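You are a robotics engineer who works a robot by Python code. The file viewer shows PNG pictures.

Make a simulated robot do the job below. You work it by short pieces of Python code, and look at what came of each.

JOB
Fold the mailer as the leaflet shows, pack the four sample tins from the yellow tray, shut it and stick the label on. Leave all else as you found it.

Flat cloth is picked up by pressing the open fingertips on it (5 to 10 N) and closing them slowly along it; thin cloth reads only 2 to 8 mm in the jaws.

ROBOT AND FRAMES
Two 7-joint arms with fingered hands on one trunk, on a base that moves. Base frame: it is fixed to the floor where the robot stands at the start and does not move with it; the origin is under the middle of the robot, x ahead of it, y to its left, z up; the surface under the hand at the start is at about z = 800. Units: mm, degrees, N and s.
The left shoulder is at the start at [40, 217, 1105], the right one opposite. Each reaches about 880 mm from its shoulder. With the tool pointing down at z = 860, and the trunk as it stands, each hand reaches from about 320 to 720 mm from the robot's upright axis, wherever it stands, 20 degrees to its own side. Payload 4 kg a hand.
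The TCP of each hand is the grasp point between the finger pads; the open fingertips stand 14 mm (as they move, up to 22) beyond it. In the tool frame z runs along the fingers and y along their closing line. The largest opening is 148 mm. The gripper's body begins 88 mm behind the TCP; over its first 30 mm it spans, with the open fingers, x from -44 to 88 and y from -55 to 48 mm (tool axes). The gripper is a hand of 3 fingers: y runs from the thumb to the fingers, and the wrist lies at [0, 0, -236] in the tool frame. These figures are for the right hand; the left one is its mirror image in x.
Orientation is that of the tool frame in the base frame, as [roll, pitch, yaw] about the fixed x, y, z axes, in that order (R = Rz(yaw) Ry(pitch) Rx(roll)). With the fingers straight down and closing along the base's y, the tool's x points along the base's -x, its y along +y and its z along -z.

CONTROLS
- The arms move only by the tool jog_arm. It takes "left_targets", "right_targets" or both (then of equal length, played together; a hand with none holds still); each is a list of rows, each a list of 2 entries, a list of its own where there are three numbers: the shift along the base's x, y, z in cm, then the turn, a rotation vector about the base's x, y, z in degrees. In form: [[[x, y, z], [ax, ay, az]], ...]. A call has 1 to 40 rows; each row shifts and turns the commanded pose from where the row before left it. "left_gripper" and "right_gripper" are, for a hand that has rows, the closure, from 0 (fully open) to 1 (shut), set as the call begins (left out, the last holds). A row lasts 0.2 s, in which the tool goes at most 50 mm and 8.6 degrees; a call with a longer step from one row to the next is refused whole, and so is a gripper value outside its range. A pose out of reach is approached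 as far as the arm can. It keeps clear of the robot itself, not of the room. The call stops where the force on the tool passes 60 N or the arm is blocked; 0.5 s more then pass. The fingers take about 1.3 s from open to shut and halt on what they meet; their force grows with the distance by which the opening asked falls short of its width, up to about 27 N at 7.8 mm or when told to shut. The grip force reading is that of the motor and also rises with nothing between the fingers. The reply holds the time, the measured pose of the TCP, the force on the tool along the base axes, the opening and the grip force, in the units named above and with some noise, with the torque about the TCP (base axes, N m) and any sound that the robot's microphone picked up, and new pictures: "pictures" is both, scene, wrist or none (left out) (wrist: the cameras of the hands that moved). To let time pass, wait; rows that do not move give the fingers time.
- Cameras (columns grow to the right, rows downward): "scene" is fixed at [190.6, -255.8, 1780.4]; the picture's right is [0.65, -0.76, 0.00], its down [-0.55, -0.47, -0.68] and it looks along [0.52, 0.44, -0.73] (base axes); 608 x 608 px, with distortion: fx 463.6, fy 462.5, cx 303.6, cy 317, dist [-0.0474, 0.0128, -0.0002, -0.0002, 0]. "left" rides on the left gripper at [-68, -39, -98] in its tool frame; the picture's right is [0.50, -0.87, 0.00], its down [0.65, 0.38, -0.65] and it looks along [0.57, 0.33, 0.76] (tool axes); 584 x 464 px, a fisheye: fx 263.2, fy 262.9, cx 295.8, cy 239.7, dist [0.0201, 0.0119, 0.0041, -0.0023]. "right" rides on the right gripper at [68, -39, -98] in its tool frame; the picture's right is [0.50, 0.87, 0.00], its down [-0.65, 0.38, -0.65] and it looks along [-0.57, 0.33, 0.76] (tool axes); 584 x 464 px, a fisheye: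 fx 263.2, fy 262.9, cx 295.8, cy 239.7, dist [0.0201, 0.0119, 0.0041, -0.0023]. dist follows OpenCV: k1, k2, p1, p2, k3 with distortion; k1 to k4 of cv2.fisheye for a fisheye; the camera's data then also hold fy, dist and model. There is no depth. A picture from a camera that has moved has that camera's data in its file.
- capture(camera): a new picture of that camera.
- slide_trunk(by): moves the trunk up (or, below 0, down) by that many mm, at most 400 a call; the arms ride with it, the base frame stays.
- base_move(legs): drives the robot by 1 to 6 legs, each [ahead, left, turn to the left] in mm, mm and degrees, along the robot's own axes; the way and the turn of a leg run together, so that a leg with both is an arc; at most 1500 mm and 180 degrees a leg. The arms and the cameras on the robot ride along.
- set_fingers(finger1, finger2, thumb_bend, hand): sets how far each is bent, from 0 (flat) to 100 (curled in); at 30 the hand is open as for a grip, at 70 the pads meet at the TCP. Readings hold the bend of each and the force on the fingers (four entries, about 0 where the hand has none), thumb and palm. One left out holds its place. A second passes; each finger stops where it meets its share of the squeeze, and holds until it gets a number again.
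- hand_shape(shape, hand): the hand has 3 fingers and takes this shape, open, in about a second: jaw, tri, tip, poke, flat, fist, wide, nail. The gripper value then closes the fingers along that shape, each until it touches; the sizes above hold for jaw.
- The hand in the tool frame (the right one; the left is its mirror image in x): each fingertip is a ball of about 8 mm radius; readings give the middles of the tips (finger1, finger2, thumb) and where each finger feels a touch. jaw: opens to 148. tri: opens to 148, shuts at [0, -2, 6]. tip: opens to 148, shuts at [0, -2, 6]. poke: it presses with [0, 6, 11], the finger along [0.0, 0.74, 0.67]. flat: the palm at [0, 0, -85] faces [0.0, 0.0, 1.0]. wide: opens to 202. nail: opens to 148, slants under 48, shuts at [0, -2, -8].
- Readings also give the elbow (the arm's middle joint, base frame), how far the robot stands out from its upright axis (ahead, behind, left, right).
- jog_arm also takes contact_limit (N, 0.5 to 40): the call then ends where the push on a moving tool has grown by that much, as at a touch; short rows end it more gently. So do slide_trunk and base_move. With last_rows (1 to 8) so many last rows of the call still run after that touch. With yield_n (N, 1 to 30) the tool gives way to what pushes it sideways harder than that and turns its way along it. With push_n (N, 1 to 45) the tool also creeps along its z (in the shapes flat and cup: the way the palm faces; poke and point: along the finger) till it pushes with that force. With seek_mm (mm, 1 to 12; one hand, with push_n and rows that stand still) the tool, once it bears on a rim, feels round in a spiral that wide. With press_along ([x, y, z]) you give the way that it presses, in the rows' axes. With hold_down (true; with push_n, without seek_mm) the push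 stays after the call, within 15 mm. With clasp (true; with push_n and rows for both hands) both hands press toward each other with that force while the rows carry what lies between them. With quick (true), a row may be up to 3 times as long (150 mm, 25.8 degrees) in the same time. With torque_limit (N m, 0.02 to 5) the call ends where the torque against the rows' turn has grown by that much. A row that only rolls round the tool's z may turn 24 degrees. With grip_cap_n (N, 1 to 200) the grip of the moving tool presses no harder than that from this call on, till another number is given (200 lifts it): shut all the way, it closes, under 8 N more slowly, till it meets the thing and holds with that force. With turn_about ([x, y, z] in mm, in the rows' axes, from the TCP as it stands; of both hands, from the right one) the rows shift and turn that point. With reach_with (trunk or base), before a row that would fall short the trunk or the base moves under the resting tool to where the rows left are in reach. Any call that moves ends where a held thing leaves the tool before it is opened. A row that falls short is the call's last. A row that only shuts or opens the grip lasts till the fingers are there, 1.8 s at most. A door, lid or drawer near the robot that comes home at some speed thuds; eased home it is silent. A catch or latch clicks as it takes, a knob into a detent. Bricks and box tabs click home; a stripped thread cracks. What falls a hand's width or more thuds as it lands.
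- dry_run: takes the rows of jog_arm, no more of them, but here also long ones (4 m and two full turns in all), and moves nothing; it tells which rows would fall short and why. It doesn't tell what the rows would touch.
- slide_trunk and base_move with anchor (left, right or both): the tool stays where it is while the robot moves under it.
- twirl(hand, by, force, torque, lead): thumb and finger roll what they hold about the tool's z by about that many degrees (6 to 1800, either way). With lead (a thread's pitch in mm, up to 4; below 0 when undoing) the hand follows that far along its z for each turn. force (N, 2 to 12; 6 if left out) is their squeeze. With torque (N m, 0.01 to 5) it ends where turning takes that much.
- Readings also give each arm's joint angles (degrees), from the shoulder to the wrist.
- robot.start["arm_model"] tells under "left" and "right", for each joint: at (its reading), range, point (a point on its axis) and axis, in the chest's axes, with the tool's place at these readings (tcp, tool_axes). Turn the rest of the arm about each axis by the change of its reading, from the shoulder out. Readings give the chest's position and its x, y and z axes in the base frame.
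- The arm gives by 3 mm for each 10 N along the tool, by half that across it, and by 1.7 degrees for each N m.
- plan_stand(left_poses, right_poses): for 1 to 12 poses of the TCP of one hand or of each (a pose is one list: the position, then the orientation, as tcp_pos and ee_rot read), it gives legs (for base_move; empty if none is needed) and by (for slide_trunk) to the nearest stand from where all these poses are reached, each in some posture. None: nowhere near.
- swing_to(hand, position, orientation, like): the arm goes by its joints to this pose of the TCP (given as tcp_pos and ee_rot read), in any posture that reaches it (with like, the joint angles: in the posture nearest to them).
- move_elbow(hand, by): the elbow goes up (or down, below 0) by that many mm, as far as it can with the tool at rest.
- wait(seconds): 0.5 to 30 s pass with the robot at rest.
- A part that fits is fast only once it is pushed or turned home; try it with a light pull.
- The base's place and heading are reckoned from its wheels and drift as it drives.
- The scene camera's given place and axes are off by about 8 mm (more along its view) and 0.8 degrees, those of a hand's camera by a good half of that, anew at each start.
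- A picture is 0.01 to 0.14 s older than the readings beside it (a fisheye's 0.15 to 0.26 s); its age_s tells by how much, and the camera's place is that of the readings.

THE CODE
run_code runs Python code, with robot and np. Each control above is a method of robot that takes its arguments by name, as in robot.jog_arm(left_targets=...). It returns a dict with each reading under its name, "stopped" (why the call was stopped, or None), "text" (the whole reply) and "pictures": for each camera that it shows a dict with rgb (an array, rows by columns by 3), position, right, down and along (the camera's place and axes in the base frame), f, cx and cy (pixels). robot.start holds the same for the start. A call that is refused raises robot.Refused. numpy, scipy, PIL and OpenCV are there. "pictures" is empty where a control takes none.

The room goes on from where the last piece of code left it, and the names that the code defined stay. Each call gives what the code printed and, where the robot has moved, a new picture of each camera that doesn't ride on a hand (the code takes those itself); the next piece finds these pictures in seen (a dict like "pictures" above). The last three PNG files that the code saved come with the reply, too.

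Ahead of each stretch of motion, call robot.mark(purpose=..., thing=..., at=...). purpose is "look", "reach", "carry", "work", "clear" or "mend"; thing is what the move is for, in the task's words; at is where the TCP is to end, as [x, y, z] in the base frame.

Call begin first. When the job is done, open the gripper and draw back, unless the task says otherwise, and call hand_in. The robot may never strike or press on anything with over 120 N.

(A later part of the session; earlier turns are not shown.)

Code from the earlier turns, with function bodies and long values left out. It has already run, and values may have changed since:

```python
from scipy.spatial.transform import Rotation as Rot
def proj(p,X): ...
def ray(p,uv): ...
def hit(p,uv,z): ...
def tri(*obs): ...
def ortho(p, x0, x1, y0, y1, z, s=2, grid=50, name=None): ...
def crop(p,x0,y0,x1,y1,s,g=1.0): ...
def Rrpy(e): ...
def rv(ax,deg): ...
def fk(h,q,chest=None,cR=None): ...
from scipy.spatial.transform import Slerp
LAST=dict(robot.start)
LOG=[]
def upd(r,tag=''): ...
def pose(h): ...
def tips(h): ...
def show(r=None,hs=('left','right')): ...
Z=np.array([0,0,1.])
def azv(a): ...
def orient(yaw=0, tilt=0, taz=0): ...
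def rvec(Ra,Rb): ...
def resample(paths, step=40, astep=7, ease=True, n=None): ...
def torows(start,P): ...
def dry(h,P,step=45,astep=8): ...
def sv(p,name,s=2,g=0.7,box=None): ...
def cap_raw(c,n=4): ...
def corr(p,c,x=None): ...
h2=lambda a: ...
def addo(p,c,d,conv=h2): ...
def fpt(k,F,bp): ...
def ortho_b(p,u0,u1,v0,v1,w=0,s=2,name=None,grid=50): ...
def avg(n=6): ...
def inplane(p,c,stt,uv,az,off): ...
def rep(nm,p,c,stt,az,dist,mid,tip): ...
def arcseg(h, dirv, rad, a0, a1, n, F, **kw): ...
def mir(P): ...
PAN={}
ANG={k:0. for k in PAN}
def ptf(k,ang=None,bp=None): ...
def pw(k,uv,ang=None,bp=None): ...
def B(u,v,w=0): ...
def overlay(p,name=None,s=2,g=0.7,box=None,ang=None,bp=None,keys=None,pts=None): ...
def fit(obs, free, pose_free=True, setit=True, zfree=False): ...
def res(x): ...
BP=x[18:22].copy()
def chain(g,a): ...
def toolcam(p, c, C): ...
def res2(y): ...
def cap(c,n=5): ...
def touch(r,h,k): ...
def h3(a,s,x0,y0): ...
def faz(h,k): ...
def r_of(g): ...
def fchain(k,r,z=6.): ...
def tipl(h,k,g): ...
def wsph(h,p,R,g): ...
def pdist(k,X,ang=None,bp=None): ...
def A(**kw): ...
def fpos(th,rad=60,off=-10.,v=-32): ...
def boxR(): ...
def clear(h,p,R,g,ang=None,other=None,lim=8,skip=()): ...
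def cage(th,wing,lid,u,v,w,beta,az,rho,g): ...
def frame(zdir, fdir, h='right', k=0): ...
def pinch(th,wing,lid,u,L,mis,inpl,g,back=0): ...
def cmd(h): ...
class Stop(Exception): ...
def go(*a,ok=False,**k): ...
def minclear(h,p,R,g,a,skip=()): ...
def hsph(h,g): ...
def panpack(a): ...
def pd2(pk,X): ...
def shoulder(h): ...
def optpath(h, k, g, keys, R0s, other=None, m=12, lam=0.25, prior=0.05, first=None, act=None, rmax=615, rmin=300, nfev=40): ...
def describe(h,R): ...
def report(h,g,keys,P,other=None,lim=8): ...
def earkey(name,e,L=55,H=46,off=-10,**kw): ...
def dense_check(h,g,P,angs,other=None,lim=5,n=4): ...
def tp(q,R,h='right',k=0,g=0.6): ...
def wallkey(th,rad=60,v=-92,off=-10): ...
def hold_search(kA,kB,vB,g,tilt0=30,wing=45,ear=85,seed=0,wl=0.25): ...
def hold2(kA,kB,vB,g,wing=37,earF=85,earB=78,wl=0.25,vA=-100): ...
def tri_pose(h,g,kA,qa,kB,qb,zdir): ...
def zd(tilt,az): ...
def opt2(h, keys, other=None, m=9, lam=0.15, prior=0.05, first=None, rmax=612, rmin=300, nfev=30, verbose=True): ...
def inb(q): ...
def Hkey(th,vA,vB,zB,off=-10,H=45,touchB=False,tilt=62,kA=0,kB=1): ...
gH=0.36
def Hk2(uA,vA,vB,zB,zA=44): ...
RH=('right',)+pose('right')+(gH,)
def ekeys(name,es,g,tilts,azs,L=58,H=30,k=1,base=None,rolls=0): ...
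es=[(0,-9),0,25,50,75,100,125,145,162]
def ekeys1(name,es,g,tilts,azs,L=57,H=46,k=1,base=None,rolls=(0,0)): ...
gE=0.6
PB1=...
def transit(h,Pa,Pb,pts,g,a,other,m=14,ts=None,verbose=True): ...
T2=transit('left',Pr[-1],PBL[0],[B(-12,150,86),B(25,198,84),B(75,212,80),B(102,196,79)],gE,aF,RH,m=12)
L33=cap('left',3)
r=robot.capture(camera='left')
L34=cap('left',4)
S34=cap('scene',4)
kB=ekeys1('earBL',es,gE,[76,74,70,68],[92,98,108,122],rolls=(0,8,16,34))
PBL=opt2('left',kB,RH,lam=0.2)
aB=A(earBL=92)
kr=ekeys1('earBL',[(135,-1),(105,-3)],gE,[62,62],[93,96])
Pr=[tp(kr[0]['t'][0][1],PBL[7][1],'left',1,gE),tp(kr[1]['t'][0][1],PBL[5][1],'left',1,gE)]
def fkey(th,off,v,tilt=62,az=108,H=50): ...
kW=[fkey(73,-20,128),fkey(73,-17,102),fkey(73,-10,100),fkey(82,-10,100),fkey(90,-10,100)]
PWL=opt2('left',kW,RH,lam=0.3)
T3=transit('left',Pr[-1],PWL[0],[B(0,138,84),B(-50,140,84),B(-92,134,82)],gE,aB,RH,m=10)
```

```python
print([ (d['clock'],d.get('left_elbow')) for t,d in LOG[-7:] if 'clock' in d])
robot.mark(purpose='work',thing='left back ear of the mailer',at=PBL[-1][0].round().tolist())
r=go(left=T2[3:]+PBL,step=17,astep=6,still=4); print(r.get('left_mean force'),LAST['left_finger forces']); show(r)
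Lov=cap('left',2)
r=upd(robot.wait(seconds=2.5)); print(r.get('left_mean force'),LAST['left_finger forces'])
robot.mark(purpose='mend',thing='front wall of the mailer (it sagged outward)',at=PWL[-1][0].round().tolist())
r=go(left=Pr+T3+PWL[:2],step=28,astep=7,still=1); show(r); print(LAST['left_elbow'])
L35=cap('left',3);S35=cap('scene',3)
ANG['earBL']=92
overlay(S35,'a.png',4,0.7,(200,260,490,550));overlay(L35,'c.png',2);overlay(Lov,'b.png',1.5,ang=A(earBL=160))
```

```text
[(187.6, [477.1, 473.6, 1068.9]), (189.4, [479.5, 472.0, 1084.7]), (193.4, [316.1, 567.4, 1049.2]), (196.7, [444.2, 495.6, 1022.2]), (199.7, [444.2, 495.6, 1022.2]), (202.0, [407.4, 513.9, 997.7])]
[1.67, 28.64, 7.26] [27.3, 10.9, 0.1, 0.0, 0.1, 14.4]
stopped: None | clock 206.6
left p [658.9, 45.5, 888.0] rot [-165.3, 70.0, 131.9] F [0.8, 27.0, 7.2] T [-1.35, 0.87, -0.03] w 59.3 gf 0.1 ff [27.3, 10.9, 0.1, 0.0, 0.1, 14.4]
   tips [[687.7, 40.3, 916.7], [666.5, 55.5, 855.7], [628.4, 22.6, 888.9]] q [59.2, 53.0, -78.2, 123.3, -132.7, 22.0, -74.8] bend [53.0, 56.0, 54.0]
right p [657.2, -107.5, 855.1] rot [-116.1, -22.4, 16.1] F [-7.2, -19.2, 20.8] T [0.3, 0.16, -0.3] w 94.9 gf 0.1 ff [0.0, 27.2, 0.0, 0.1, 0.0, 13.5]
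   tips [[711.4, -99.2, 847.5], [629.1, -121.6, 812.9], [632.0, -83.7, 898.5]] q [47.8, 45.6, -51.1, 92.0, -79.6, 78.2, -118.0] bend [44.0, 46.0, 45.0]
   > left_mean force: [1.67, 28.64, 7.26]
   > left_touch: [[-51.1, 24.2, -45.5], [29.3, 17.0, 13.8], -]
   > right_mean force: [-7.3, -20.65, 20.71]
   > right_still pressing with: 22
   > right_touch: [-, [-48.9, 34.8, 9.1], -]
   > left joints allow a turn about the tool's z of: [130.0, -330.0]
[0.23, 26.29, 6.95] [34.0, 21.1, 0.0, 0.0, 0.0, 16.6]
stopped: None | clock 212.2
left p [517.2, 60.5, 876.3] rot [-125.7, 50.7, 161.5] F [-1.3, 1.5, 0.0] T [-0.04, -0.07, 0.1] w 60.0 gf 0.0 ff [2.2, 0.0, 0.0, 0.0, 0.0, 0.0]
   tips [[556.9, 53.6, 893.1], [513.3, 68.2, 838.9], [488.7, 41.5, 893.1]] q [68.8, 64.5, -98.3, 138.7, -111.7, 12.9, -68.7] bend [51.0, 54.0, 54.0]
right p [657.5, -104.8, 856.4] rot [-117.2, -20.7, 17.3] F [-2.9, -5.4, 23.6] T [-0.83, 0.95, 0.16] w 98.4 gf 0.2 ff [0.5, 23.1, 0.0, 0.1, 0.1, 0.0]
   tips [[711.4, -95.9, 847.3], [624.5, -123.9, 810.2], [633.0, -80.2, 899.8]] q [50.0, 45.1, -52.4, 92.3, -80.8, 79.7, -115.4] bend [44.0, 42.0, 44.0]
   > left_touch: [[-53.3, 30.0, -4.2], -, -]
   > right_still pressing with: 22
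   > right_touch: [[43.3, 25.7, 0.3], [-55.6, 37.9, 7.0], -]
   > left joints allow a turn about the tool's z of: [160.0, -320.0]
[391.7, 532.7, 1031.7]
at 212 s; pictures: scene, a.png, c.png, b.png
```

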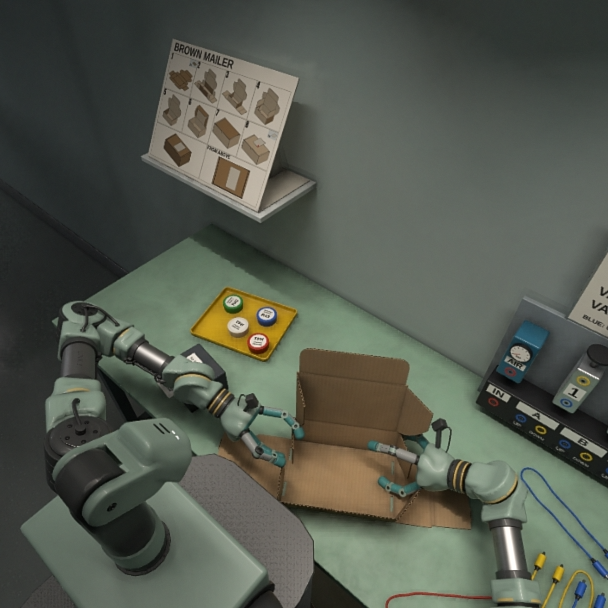

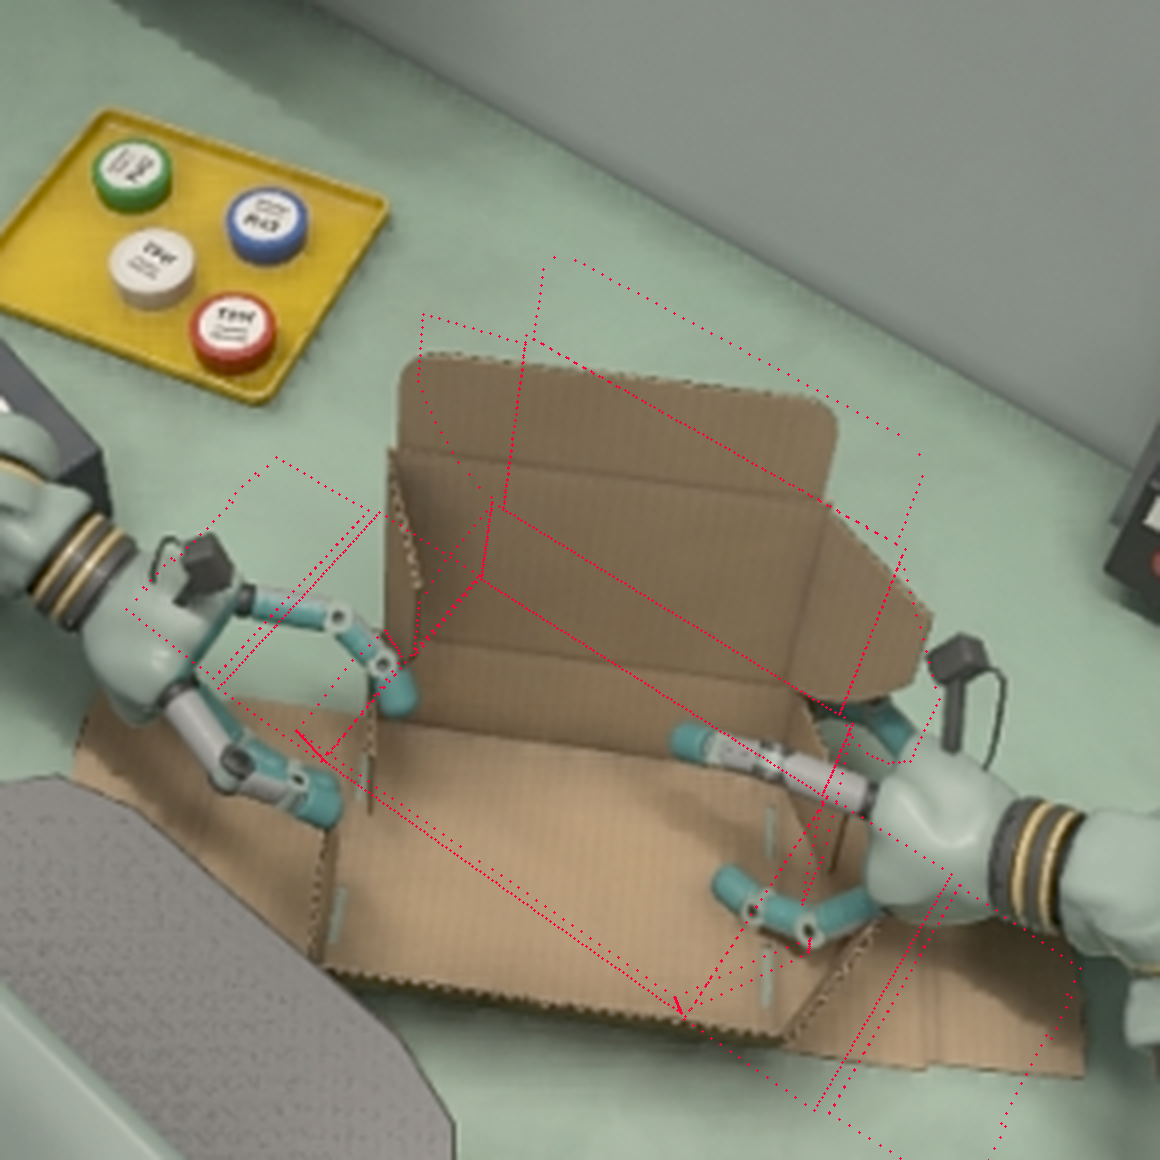

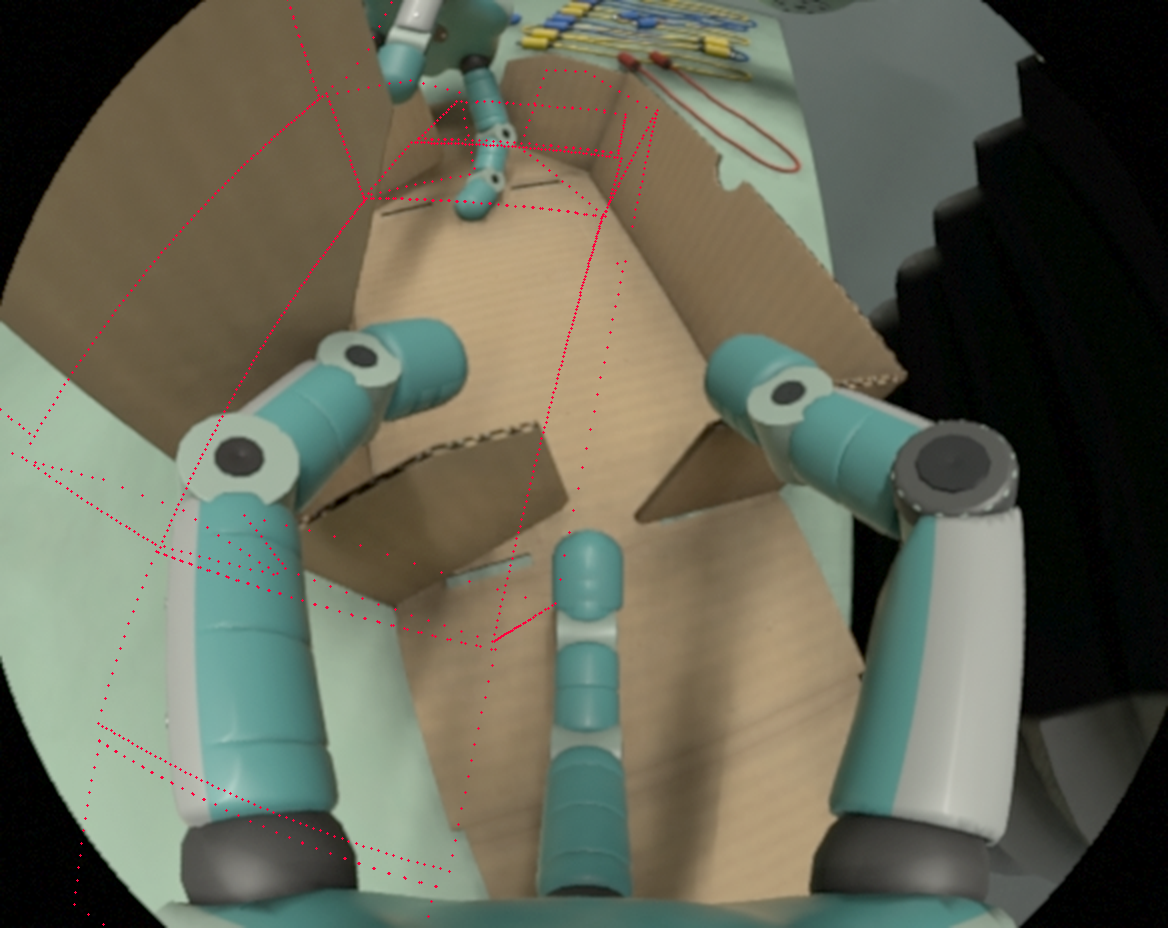

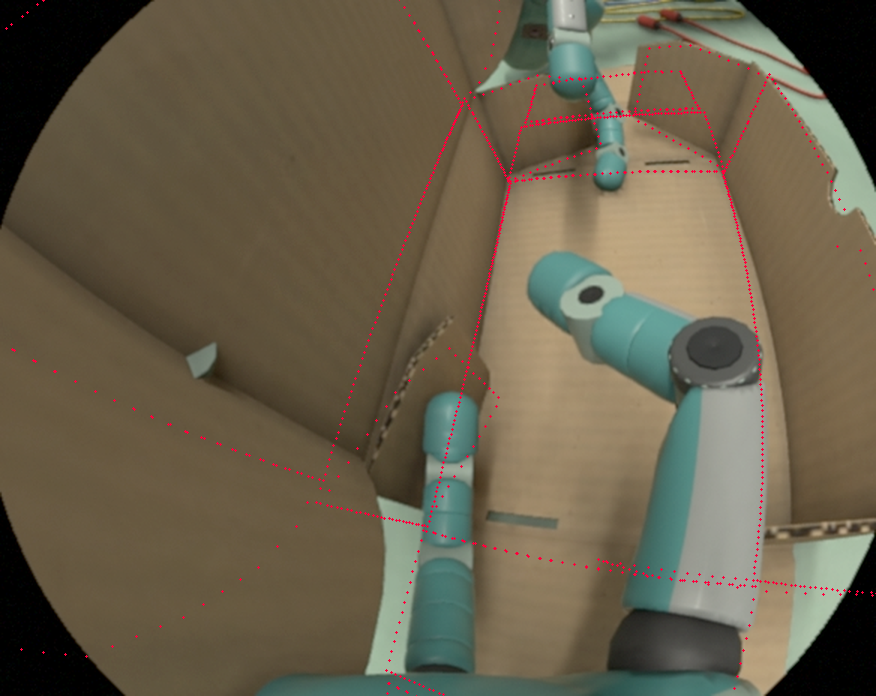

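```python
R35=cap('right',3)
obs=[(L35,'base',(75.5,120),h2((397,603))),(L35,'outL',(77,196.5),h2((453,829))),(L35,'base',(-75.5,120),h2((782,487))),(L35,'base',(-75.5,-120),h2((590,176))),(L35,'base',(53,114),h2((447,583))),(L35,'base',(27,114),h2((532,560))),
(S35,'inR',(-70.2,-275),h3((1084,1077),4,200,260)),(S35,'outR',(-77,-196.5),h3((926,1069),4,200,260))]
BP[:3]=[575,-35,32]
fit(obs,[])
obs=[(L35,'front',(-151,117.5),h2((907,375))),(L35,'front',(-141,0),h2((730,190))),(L35,'earBL',(82,190),h2((568,497))),(L35,'earBL',(133.5,190),h2((537,425))),(L35,'back',(151,117.5),h2((302,522))),(L35,'earFL',(-82,190),h2((638,520))),
(S35,'lid',(300,109.5),h3((396,452),4,200,260)),(S35,'lid',(300,-109.5),h3((828,502),4,200,260)),(S35,'wingL',(272,175),h3((420,585),4,200,260)),(S35,'wingR',(272,-175),h3((932,615),4,200,260)),(S35,'tuck',(369.5,0),h3((620,372),4,200,260)),(S35,'earFR',(-133.5,-190),h3((876,925),4,200,260))]
ANG['wingL']=100
fit(obs,['front','back','lid','earBL','earFL','wingL','wingR','earFR'],pose_free=False)
overlay(S35,'a.png',4,0.7,(200,260,490,550));overlay(L35,'c.png',2);overlay(R35,'b.png',1.5)
print(pw('inL',PAN['inL'][3])[[1,2,-1,0]].round(),pw('outL',PAN['outL'][3]).round())
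```

```text
BP [572.56 -50.3   31.31 802.  ] {} res [4.3 0.7 4.5 1.3 4.2 3.2 1.2 1.9]
BP [572.56 -50.3   31.31 802.  ] {'front': np.float64(71.9), 'back': np.float64(89.0), 'lid': np.float64(-11.4), 'earBL': np.float64(105.2), 'earFL': np.float64(86.5), 'wingL': np.float64(110.6), 'wingR': np.float64(41.2), 'earFR': np.float64(59.0)} res [ 2.6  3.6  1.  17.   0.3  0.2  0.6  2.5  0.2  1.8  2.1  0.8]
[[530. 161. 802.]
 [490. 221. 802.]
 [370. 148. 802.]
 [404.  85. 802.]] [[444.  12. 802.]
 [576.  92. 802.]
 [536. 158. 802.]
 [405.  78. 802.]]
at 212 s; pictures: a.png, c.png, b.png
```

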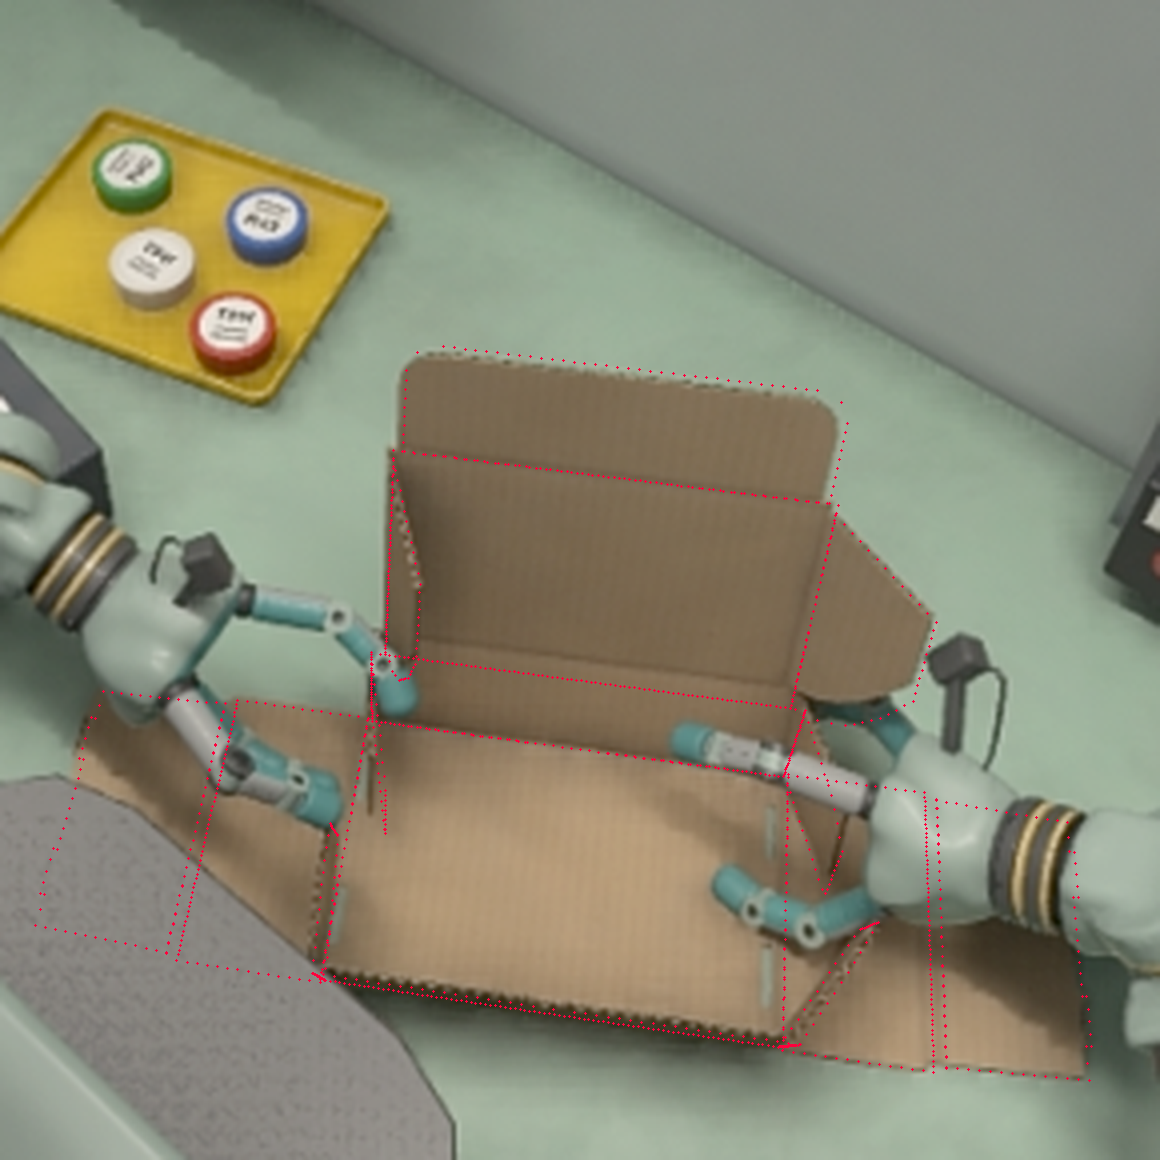

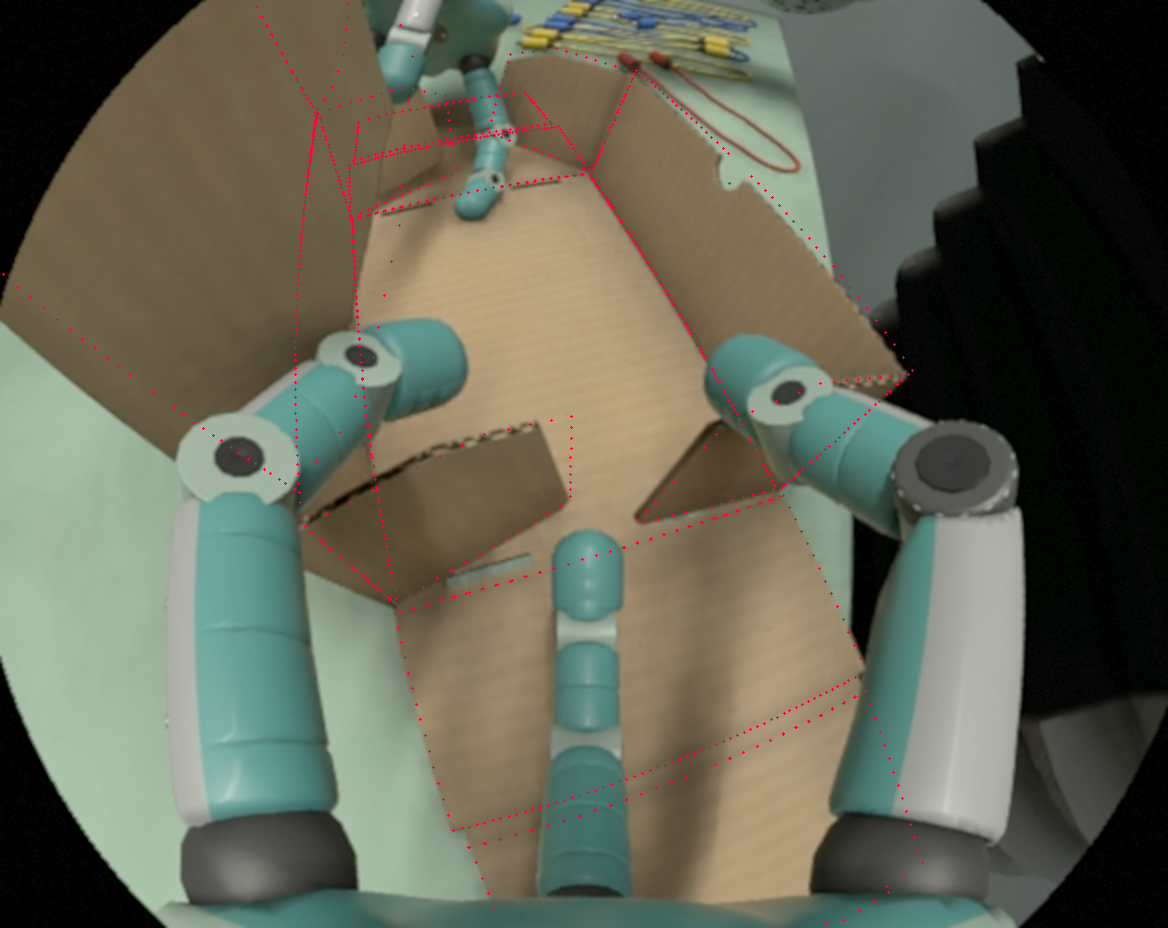

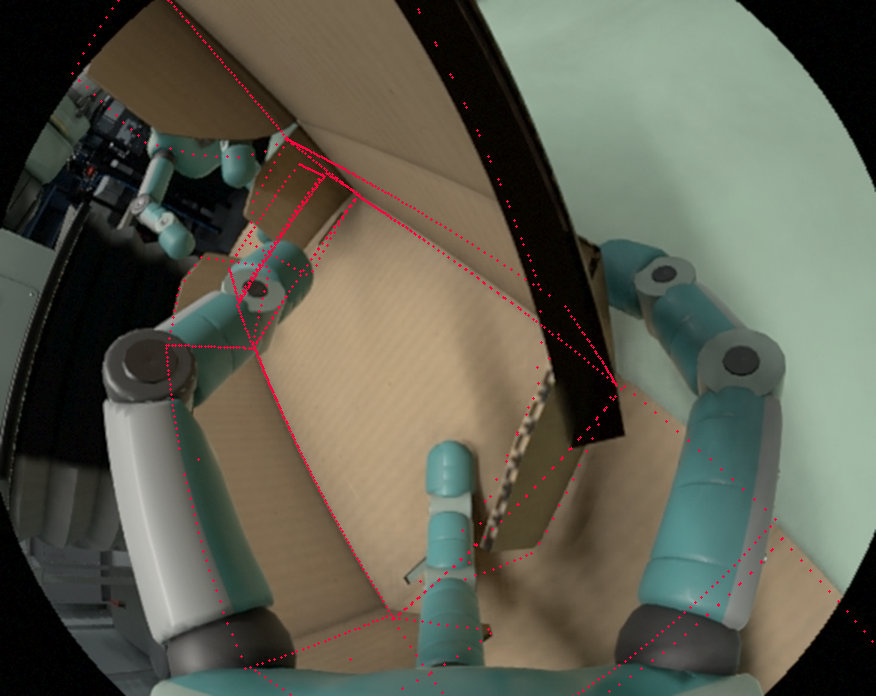

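```python
obs=[(S35,'lid',(151,100),h3((405,641),4,200,260)),(S35,'lid',(151,-109.5),h3((786,680),4,200,260)),(S35,'lid',(300,109.5),h3((396,452),4,200,260)),(S35,'lid',(300,-109.5),h3((828,502),4,200,260)),(S35,'wingL',(272,175),h3((420,585),4,200,260)),(S35,'wingR',(272,-175),h3((932,615),4,200,260)),
(L35,'earBL',(82,190),h2((568,497))),(L35,'earBL',(133.5,190),h2((537,425))),(R35,'lid',(151,109.5),h3((298,124),1.5,0,0)),(R35,'wingL',(272,175),h3((87,72),1.5,0,0)),(R35,'earBR',(82,-190),h3((535,548),1.5,0,0))]
ANG.update(back=77,lid=3)
fit(obs,['back','lid','earBL','wingL','wingR','earBR'],pose_free=False)
overlay(S35,'a.png',4,0.7,(200,260,490,550));overlay(L35,'c.png',2)
RH=('right',)+pose('right')+(gH,)
print([inb(t).round() for t in tips('left')],[inb(t).round() for t in tips('right')])
print(clear('left',*pose('left'),gE,ANG,RH,15))
print(LAST['stands out'] if 'stands out' in LAST else [k for k in LAST])
```

```text
BP [572.56 -50.3   31.31 802.  ] {'back': np.float64(77.9), 'lid': np.float64(4.6), 'earBL': np.float64(99.5), 'wingL': np.float64(110.2), 'wingR': np.float64(40.5), 'earBR': np.float64(68.5)} res [1.5 1.3 1.4 2.5 0.2 0.9 2.8 2.  3.6 2.3 7.9]
[array([41., 97., 91.]), array([ 11., 132.,  37.]), array([-24., 122.,  91.])] [array([  95., -111.,   45.]), array([  6., -90.,   8.]), array([ 36., -57.,  98.])]
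['earFL/f2T 5', 'earBL/f0T 5', 'wingL/f0m 5']
[561.0, 276.0, 599.0, 539.0]
at 212 s; pictures: a.png, c.png
```

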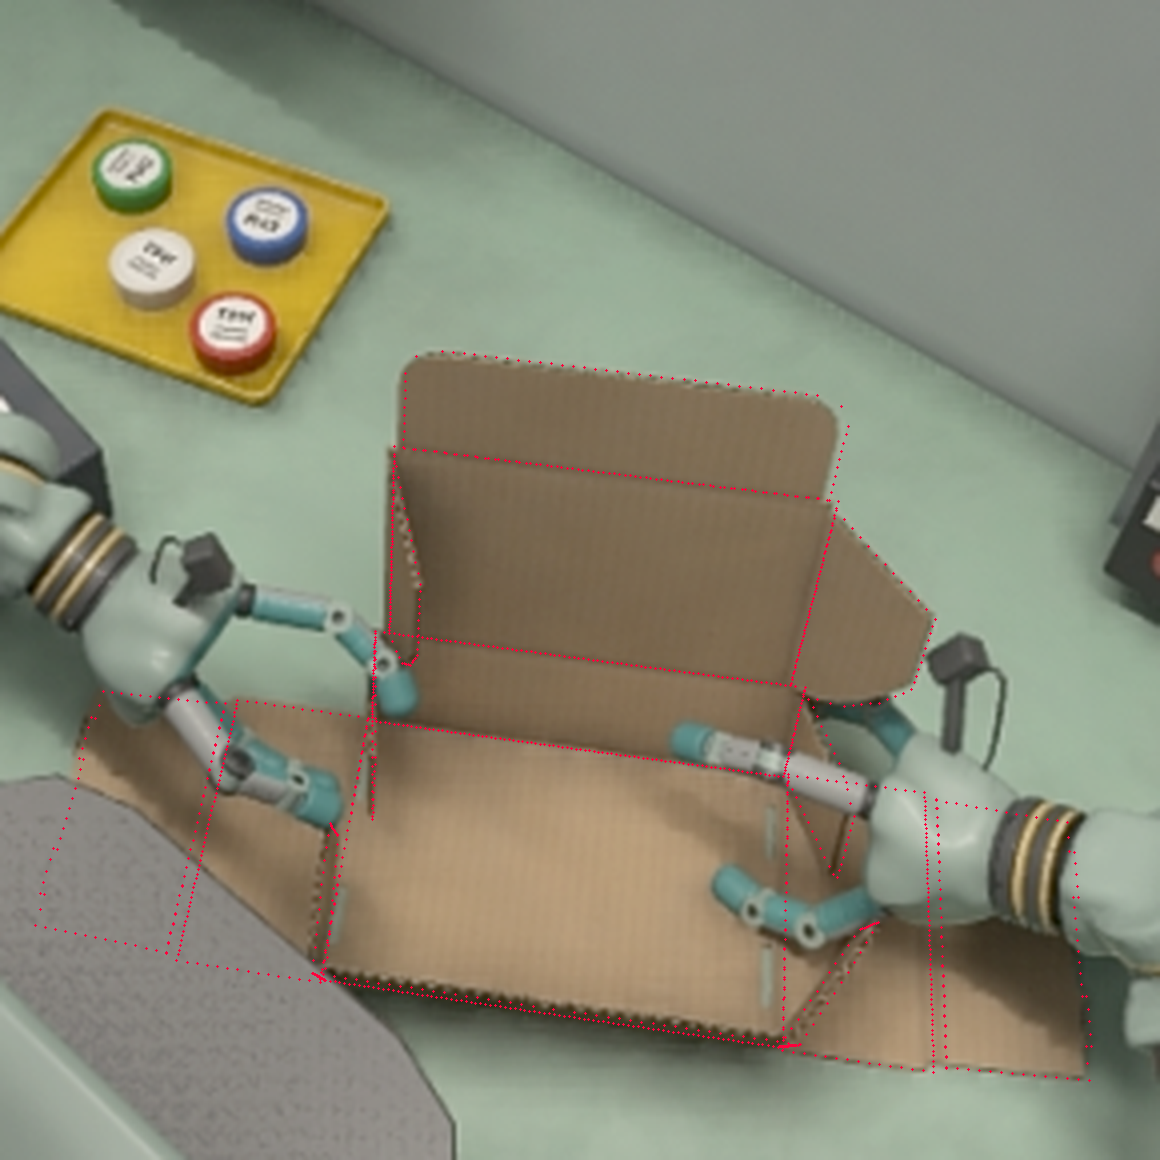

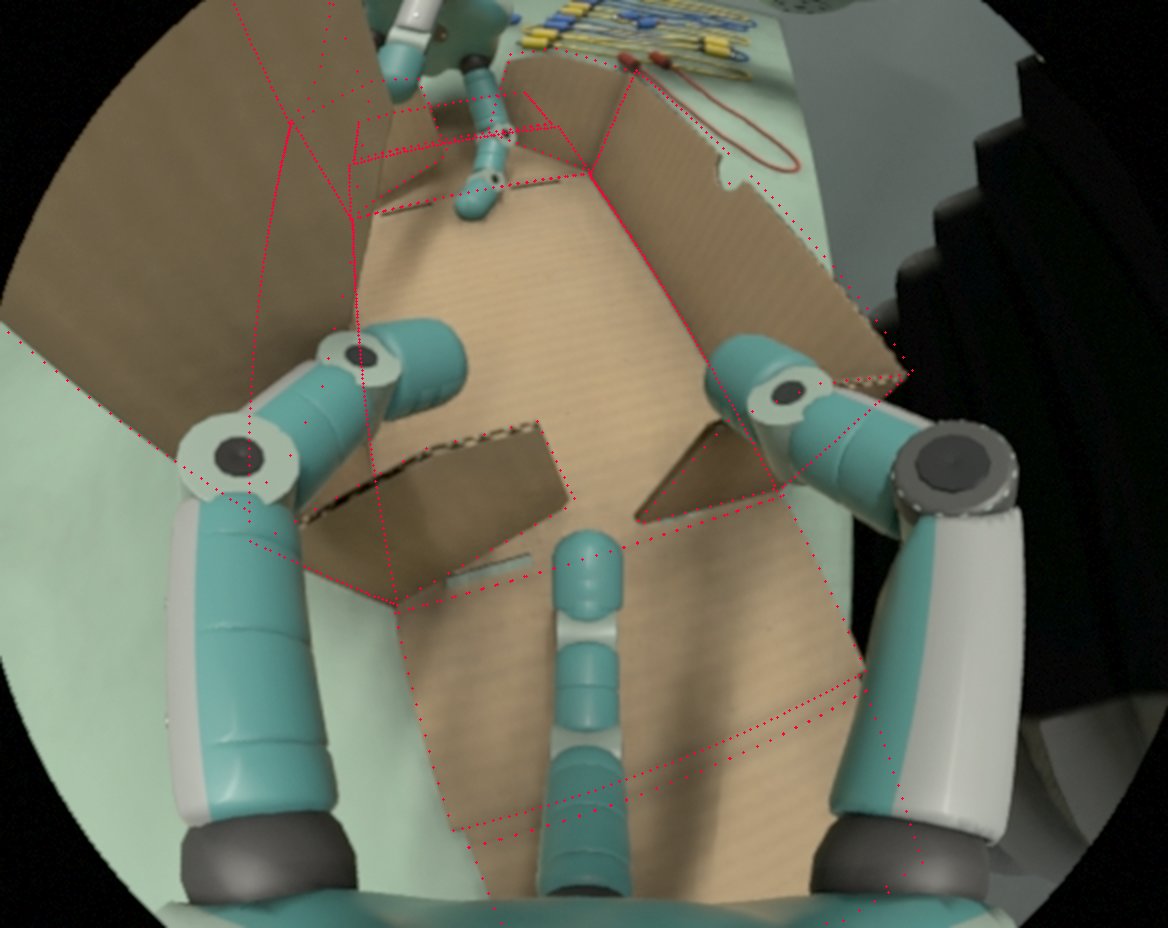

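```python
pl,Rl=pose('left'); print(inb(pl),describe('left',Rl))
Rhook=orient(BP[2]+180-270); print('thumb dir',(Rhook@tipl('left',2,gE)).round())
def K(q,R,a,g=gE,m=10,prior=0.3,k=None,w=(.3,.3,.3),touch={}):
    return dict(a=a,g=g,t=[(k,q,list(w))],init=(q,R) if k is None else tp(q,R,'left',k,g),prior=prior,m=m,touch=touch)
sl=Slerp([0,1],Rot.from_matrix([Rl,Rhook])); print(np.linalg.norm(rvec(Rl,Rhook)))
ks=[K(B(2,140,84),sl(0.05).as_matrix(),A(wingL=85),m=5),K(B(-14,152,112),sl(0.3).as_matrix(),A(wingL=70)),K(B(-35,115,122),sl(0.6).as_matrix(),A(wingL=70)),K(B(-68,62,112),sl(0.9).as_matrix(),A(wingL=70)),
    K(B(-118,45,78),Rhook,A(wingL=70),k=2,m=7),K(B(-104,45,30),Rhook,A(wingL=70),k=2,m=5)]
PR=opt2('left',ks,RH,lam=0.0)
dense_check('left',gE,[(pl,Rl)]+PR,[ANG]+[k['a'] for k in ks],RH,8)
print(dry('left',PR))
```

```text
[ 10.28 123.43  74.3 ] tilt 68 az 101
thumb dir [-32. -20.  -6.]
69.36725626221417
cost 33.9
tilt 68 az 96 tips [[28, 117, 95], [2, 151, 45], [-32, 143, 100]] wr [477 290 971] ['wingL/f0m 5']
tilt 63 az 85 tips [[7, 137, 113], [-14, 180, 69], [-48, 171, 124]] wr [ 493  294 1013] []
tilt 25 az 81 tips [[-16, 81, 122], [-20, 142, 102], [-72, 112, 127]] wr [ 500  126 1139] []
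tilt 7 az 95 tips [[-49, 29, 108], [-50, 94, 102], [-106, 61, 108]] wr [ 480   -5 1148] []
tilt 0 az 211 tips [[-62, 12, 78], [-62, 78, 78], [-118, 45, 78]] wr [ 480  -54 1122] []
tilt 0 az 211 tips [[-48, 12, 30], [-48, 78, 30], [-104, 45, 30]] wr [ 492  -46 1074] []
{'0:earFL/f2T': 7.0, '0:earBL/f0T': 5.0, '0:wingL/f0m': 5.0, '1:wingL/f0m': 6.0, '2:wingL/f0m': -6.0, '2:wingL/f0p': -3.0, '5:front/f2T': 7.0, '5:front/f2d': 6.0, '5:front/f2m': 6.0}
every row is in reach
left fingertips at the last pose, as now bent (base frame): [[528.0, -68.0, 831.0], [491.0, -9.0, 833.0], [460.0, -67.0, 832.0]]
at 212 s; pictures: scene
```

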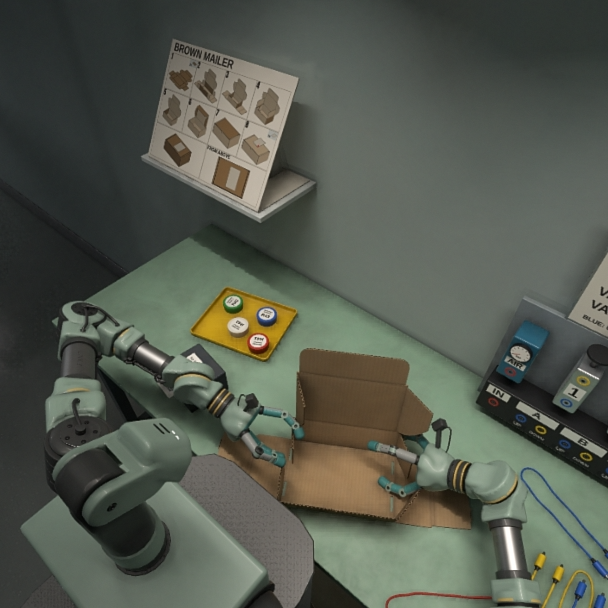

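```python
ks=[K(B(2,140,84),sl(0.03).as_matrix(),A(wingL=85),m=5),K(B(-14,146,106),sl(0.15).as_matrix(),A(wingL=70)),K(B(-34,136,120),sl(0.35).as_matrix(),A(wingL=70),m=12),K(B(-52,112,124),sl(0.6).as_matrix(),A(wingL=70),m=14),K(B(-72,66,112),sl(0.9).as_matrix(),A(wingL=70)),
    K(B(-118,45,78),Rhook,A(wingL=70),k=2,m=7),K(B(-106,45,30),Rhook,A(wingL=70),k=2,m=5)]
PR=opt2('left',ks,RH,lam=0.0)
dense_check('left',gE,[(pl,Rl)]+PR,[ANG]+[k['a'] for k in ks],RH,8)
robot.mark(purpose='mend',thing='mailer (it was dragged round; free the hand from the wing)',at=PR[2][0].round().tolist())
r=go(left=PR[:3],step=20,astep=6,still=2); show(r)
L36=cap('left',3);S36=cap('scene',3)
ANG['wingL']=75
overlay(S36,'a.png',4,0.7,(200,260,490,550));overlay(L36,'c.png',2)
```

```text
cost 45.2
tilt 70 az 97 tips [[29, 118, 96], [3, 150, 46], [-31, 143, 101]] wr [475 292 967] ['wingL/f0m 5']
tilt 70 az 89 tips [[8, 131, 110], [-18, 168, 62], [-49, 163, 119]] wr [479 299 981] []
tilt 42 az 72 tips [[-25, 103, 124], [-27, 160, 93], [-75, 144, 134]] wr [ 516  197 1100] []
tilt 23 az 77 tips [[-32, 76, 123], [-36, 139, 104], [-88, 109, 130]] wr [ 493  109 1143] []
tilt 7 az 90 tips [[-52, 33, 108], [-54, 98, 102], [-109, 64, 109]] wr [ 478   -3 1148] []
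tilt 0 az 28 tips [[-62, 12, 78], [-62, 78, 78], [-118, 45, 78]] wr [ 480  -54 1122] []
tilt 0 az 28 tips [[-50, 12, 30], [-50, 78, 30], [-106, 45, 30]] wr [ 491  -47 1074] []
{'0:earFL/f2T': 8.0, '0:earBL/f0T': 5.0, '0:wingL/f0m': 5.0, '1:wingL/f0m': 6.0, '2:wingL/f0m': -1.0, '2:wingL/f0p': -4.0, '6:front/f2T': 7.0, '6:front/f2d': 7.0, '6:front/f2m': 8.0}
stopped: None | clock 215.1
left p [466.9, 45.7, 924.2] rot [-149.0, 28.9, 123.6] F [0.0, 0.3, -0.1] T [0.05, 0.0, -0.03] w 59.1 gf 0.2 ff [0.0, 0.1, 0.0, 0.0, 0.0, 0.0]
   tips [[497.4, 23.3, 926.3], [465.9, 70.8, 895.2], [433.5, 31.9, 936.3]] q [99.4, 48.5, -101.5, 139.0, -85.7, 50.8, -86.4] bend [54.0, 54.0, 54.0]
right p [657.2, -104.6, 852.8] rot [-117.2, -21.0, 17.4] F [-3.1, -4.5, 19.6] T [-0.65, 0.79, 0.12] w 93.4 gf 0.0 ff [0.9, 19.3, 0.1, 0.0, 0.0, 0.0]
   tips [[711.1, -95.6, 844.0], [627.8, -121.2, 811.6], [632.5, -80.1, 896.1]] q [49.5, 45.1, -52.4, 92.1, -80.8, 79.4, -116.2] bend [45.0, 46.0, 45.0]
   > left_mean force: [-0.08, 0.0, -0.1]
   > right_mean force: [-4.15, -6.17, 19.68]
   > right_still pressing with: 22
   > right_touch: [[42.7, 25.1, 0.2], [-50.0, 34.4, 8.8], -]
   > left joints allow a turn about the tool's z of: [80.0, -310.0]
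at 215 s; pictures: scene, a.png, c.png
```

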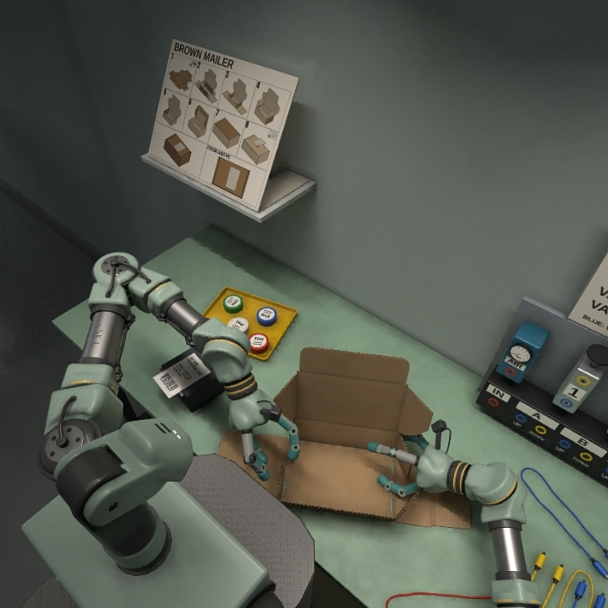

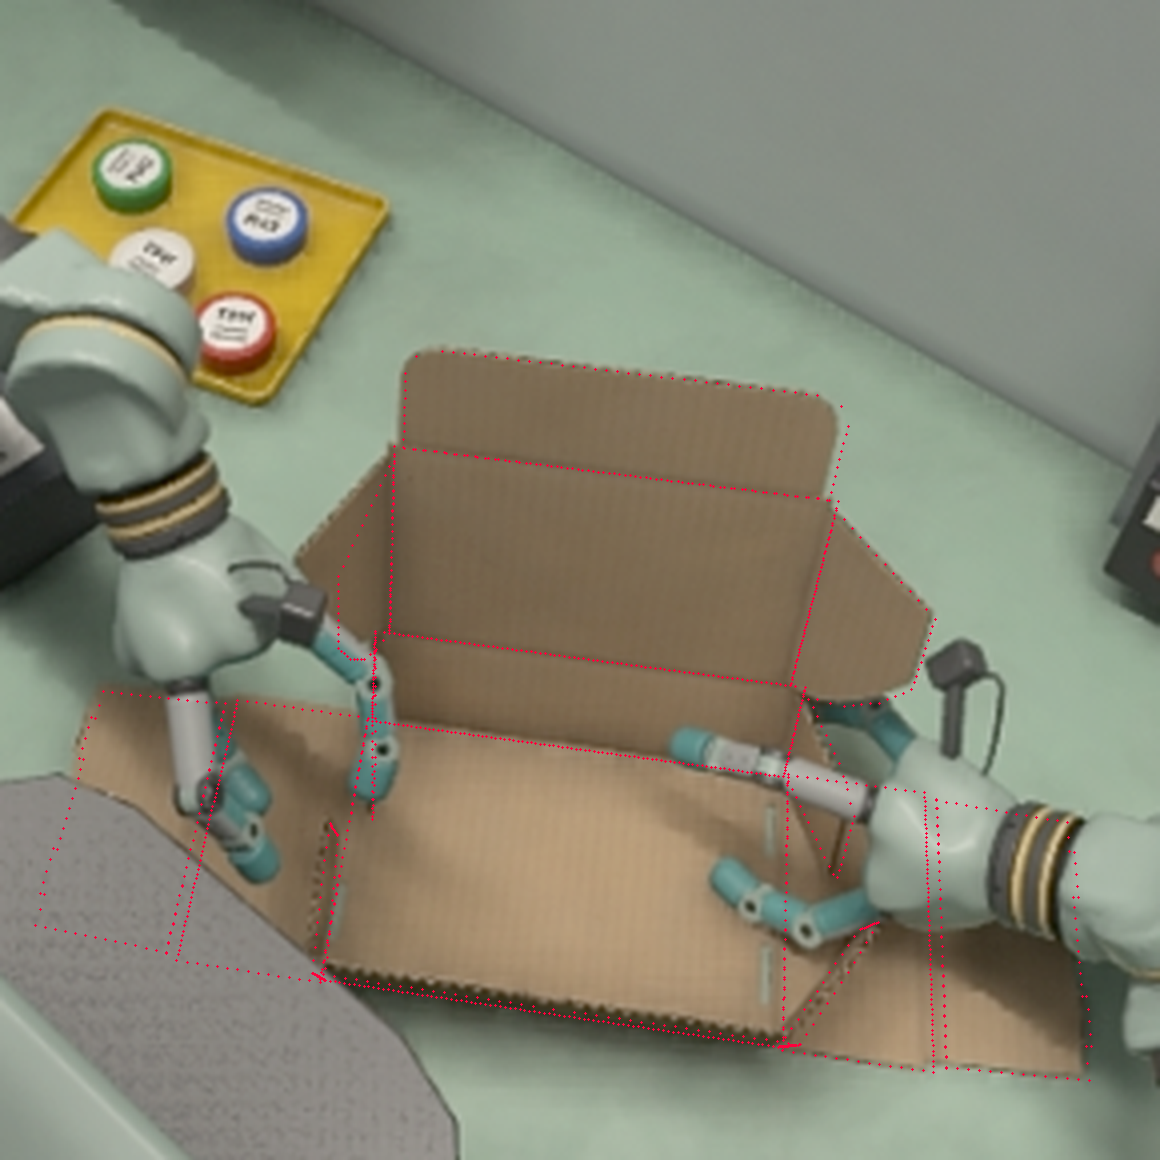

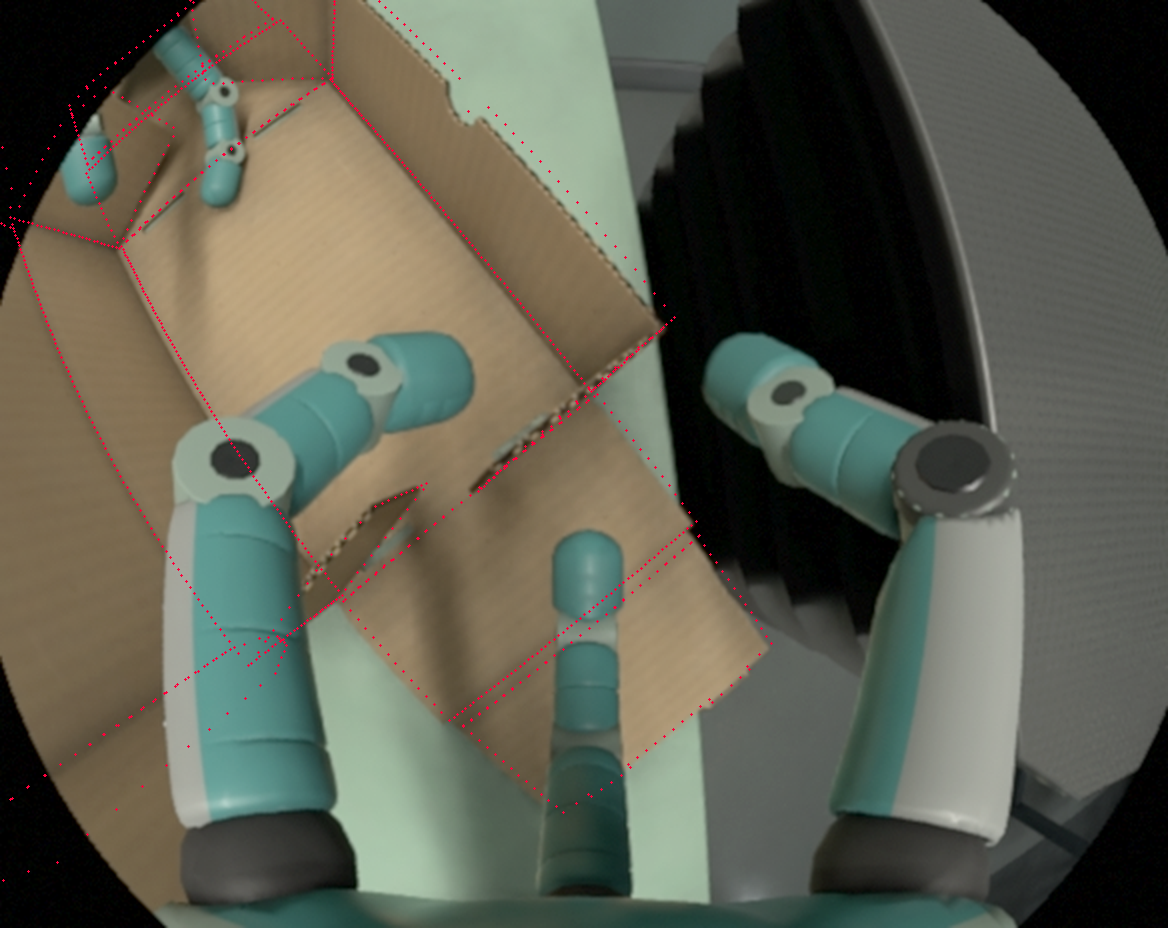

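```python
obs=[(L36,'front',(-151,117.5),h2((666,327))),(L36,'front',(-141,0),h2((462,120))),(S36,'wingL',(272,175),h3((296,558),4,200,260)),(L36,'earFL',(-133.5,190),h2((472,493))),(L36,'earBL',(133.5,190),h2((420,489)))]
fit(obs,['front','wingL','earFL','earBL'],pose_free=False)
Bw=tips('right')[1].copy(); Bw[2]=0
def rotP(P,d): return (Bw+rv(Z,d)@(P[0]-Bw),rv(Z,d)@P[1])
hook=tp(B(-86,45,30),Rhook,'left',2,gE)
drag=[rotP(hook,-d) for d in(0,6,12,18,22)]
print(dry('left',PR[3:]+drag))
robot.mark(purpose='mend',thing='mailer (pull it back by its front wall)',at=drag[-1][0].round().tolist())
r=go(left=PR[3:],step=28,astep=7); show(r,('left',))
assert np.abs(LAST['left_finger forces']).max()<1.5
r=go(left=drag,step=6,astep=2,still=2,contact_limit=16); show(r); touch(r,'left',2)
L37=cap('left',3);S37=cap('scene',3)
BP0=BP.copy(); BP[:2]=(Bw+rv(Z,-21)@(np.r_[BP[:2],0]-Bw))[:2]; BP[2]-=21; ANG['front']=92
overlay(S37,'a.png',4,0.7,(200,260,490,550));overlay(L37,'c.png',2)
```

```text
BP [572.56 -50.3   31.31 802.  ] {'front': np.float64(78.3), 'wingL': np.float64(54.1), 'earFL': np.float64(84.4), 'earBL': np.float64(97.8)} res [ 4.   4.7  0.9 10.6 20.4]
every row is in reach
left fingertips at the last pose, as now bent (base frame): [[572.0, -25.0, 832.0], [562.0, 39.0, 832.0], [511.0, -3.0, 832.0]]
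stopped: None | clock 218.5
left p [491.2, -44.8, 836.2] rot [-179.9, -0.4, 121.1] F [0.4, 0.1, -0.2] T [-0.03, -0.01, 0.0] w 59.1 gf 0.1 ff [0.0, 0.0, 0.0, 0.0, 0.1, 0.0]
   tips [[524.3, -63.3, 829.8], [490.4, -6.9, 830.3], [458.8, -63.9, 830.0]] q [109.8, -0.7, -114.4, 121.1, -103.2, 69.6, -52.4] bend [54.0, 54.0, 54.0]
   > right_still pressing with: 22
   > right_touch: [-, [-50.7, 33.8, 9.3], -]
   > left joints allow a turn about the tool's z of: [120.0, -270.0]
stopped: None | clock 222.7
left p [547.1, -0.6, 840.6] rot [-179.7, 0.4, 99.4] F [-3.5, -2.3, 0.2] T [-0.03, -0.02, 0.1] w 59.7 gf 0.0 ff [0.0, 0.0, 0.1, 0.0, 4.0, 0.1]
   tips [[571.0, -30.1, 834.6], [560.4, 34.8, 834.2], [509.9, -6.5, 834.5]] q [111.5, 7.8, -119.5, 118.0, -99.8, 67.0, -86.8] bend [54.0, 54.0, 54.0]
right p [660.8, -101.7, 854.6] rot [-116.4, -22.5, 16.7] F [6.4, 3.5, 20.6] T [-0.22, 0.3, -0.02] w 93.3 gf 0.1 ff [0.7, 20.5, 0.0, 0.0, 0.0, 0.0]
   tips [[714.1, -92.6, 847.3], [633.7, -117.1, 811.4], [635.3, -77.9, 897.8]] q [48.8, 44.7, -51.7, 92.3, -80.4, 78.0, -116.8] bend [45.0, 46.0, 45.0]
   > left_mean force: [-3.49, -2.9, 0.22]
   > left_touch: [-, -, [1.3, -31.5, 5.1]]
   > right_mean force: [4.85, 3.58, 20.91]
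   > right_still pressing with: 22
   > right_touch: [[41.1, 23.5, 5.0], [-48.7, 34.6, 9.4], -]
   > left joints allow a turn about the tool's z of: [80.0, -300.0]
touch [515.79  -4.5  835.66] off [5.86 1.99 1.16]
at 223 s; pictures: scene, a.png, c.png
```

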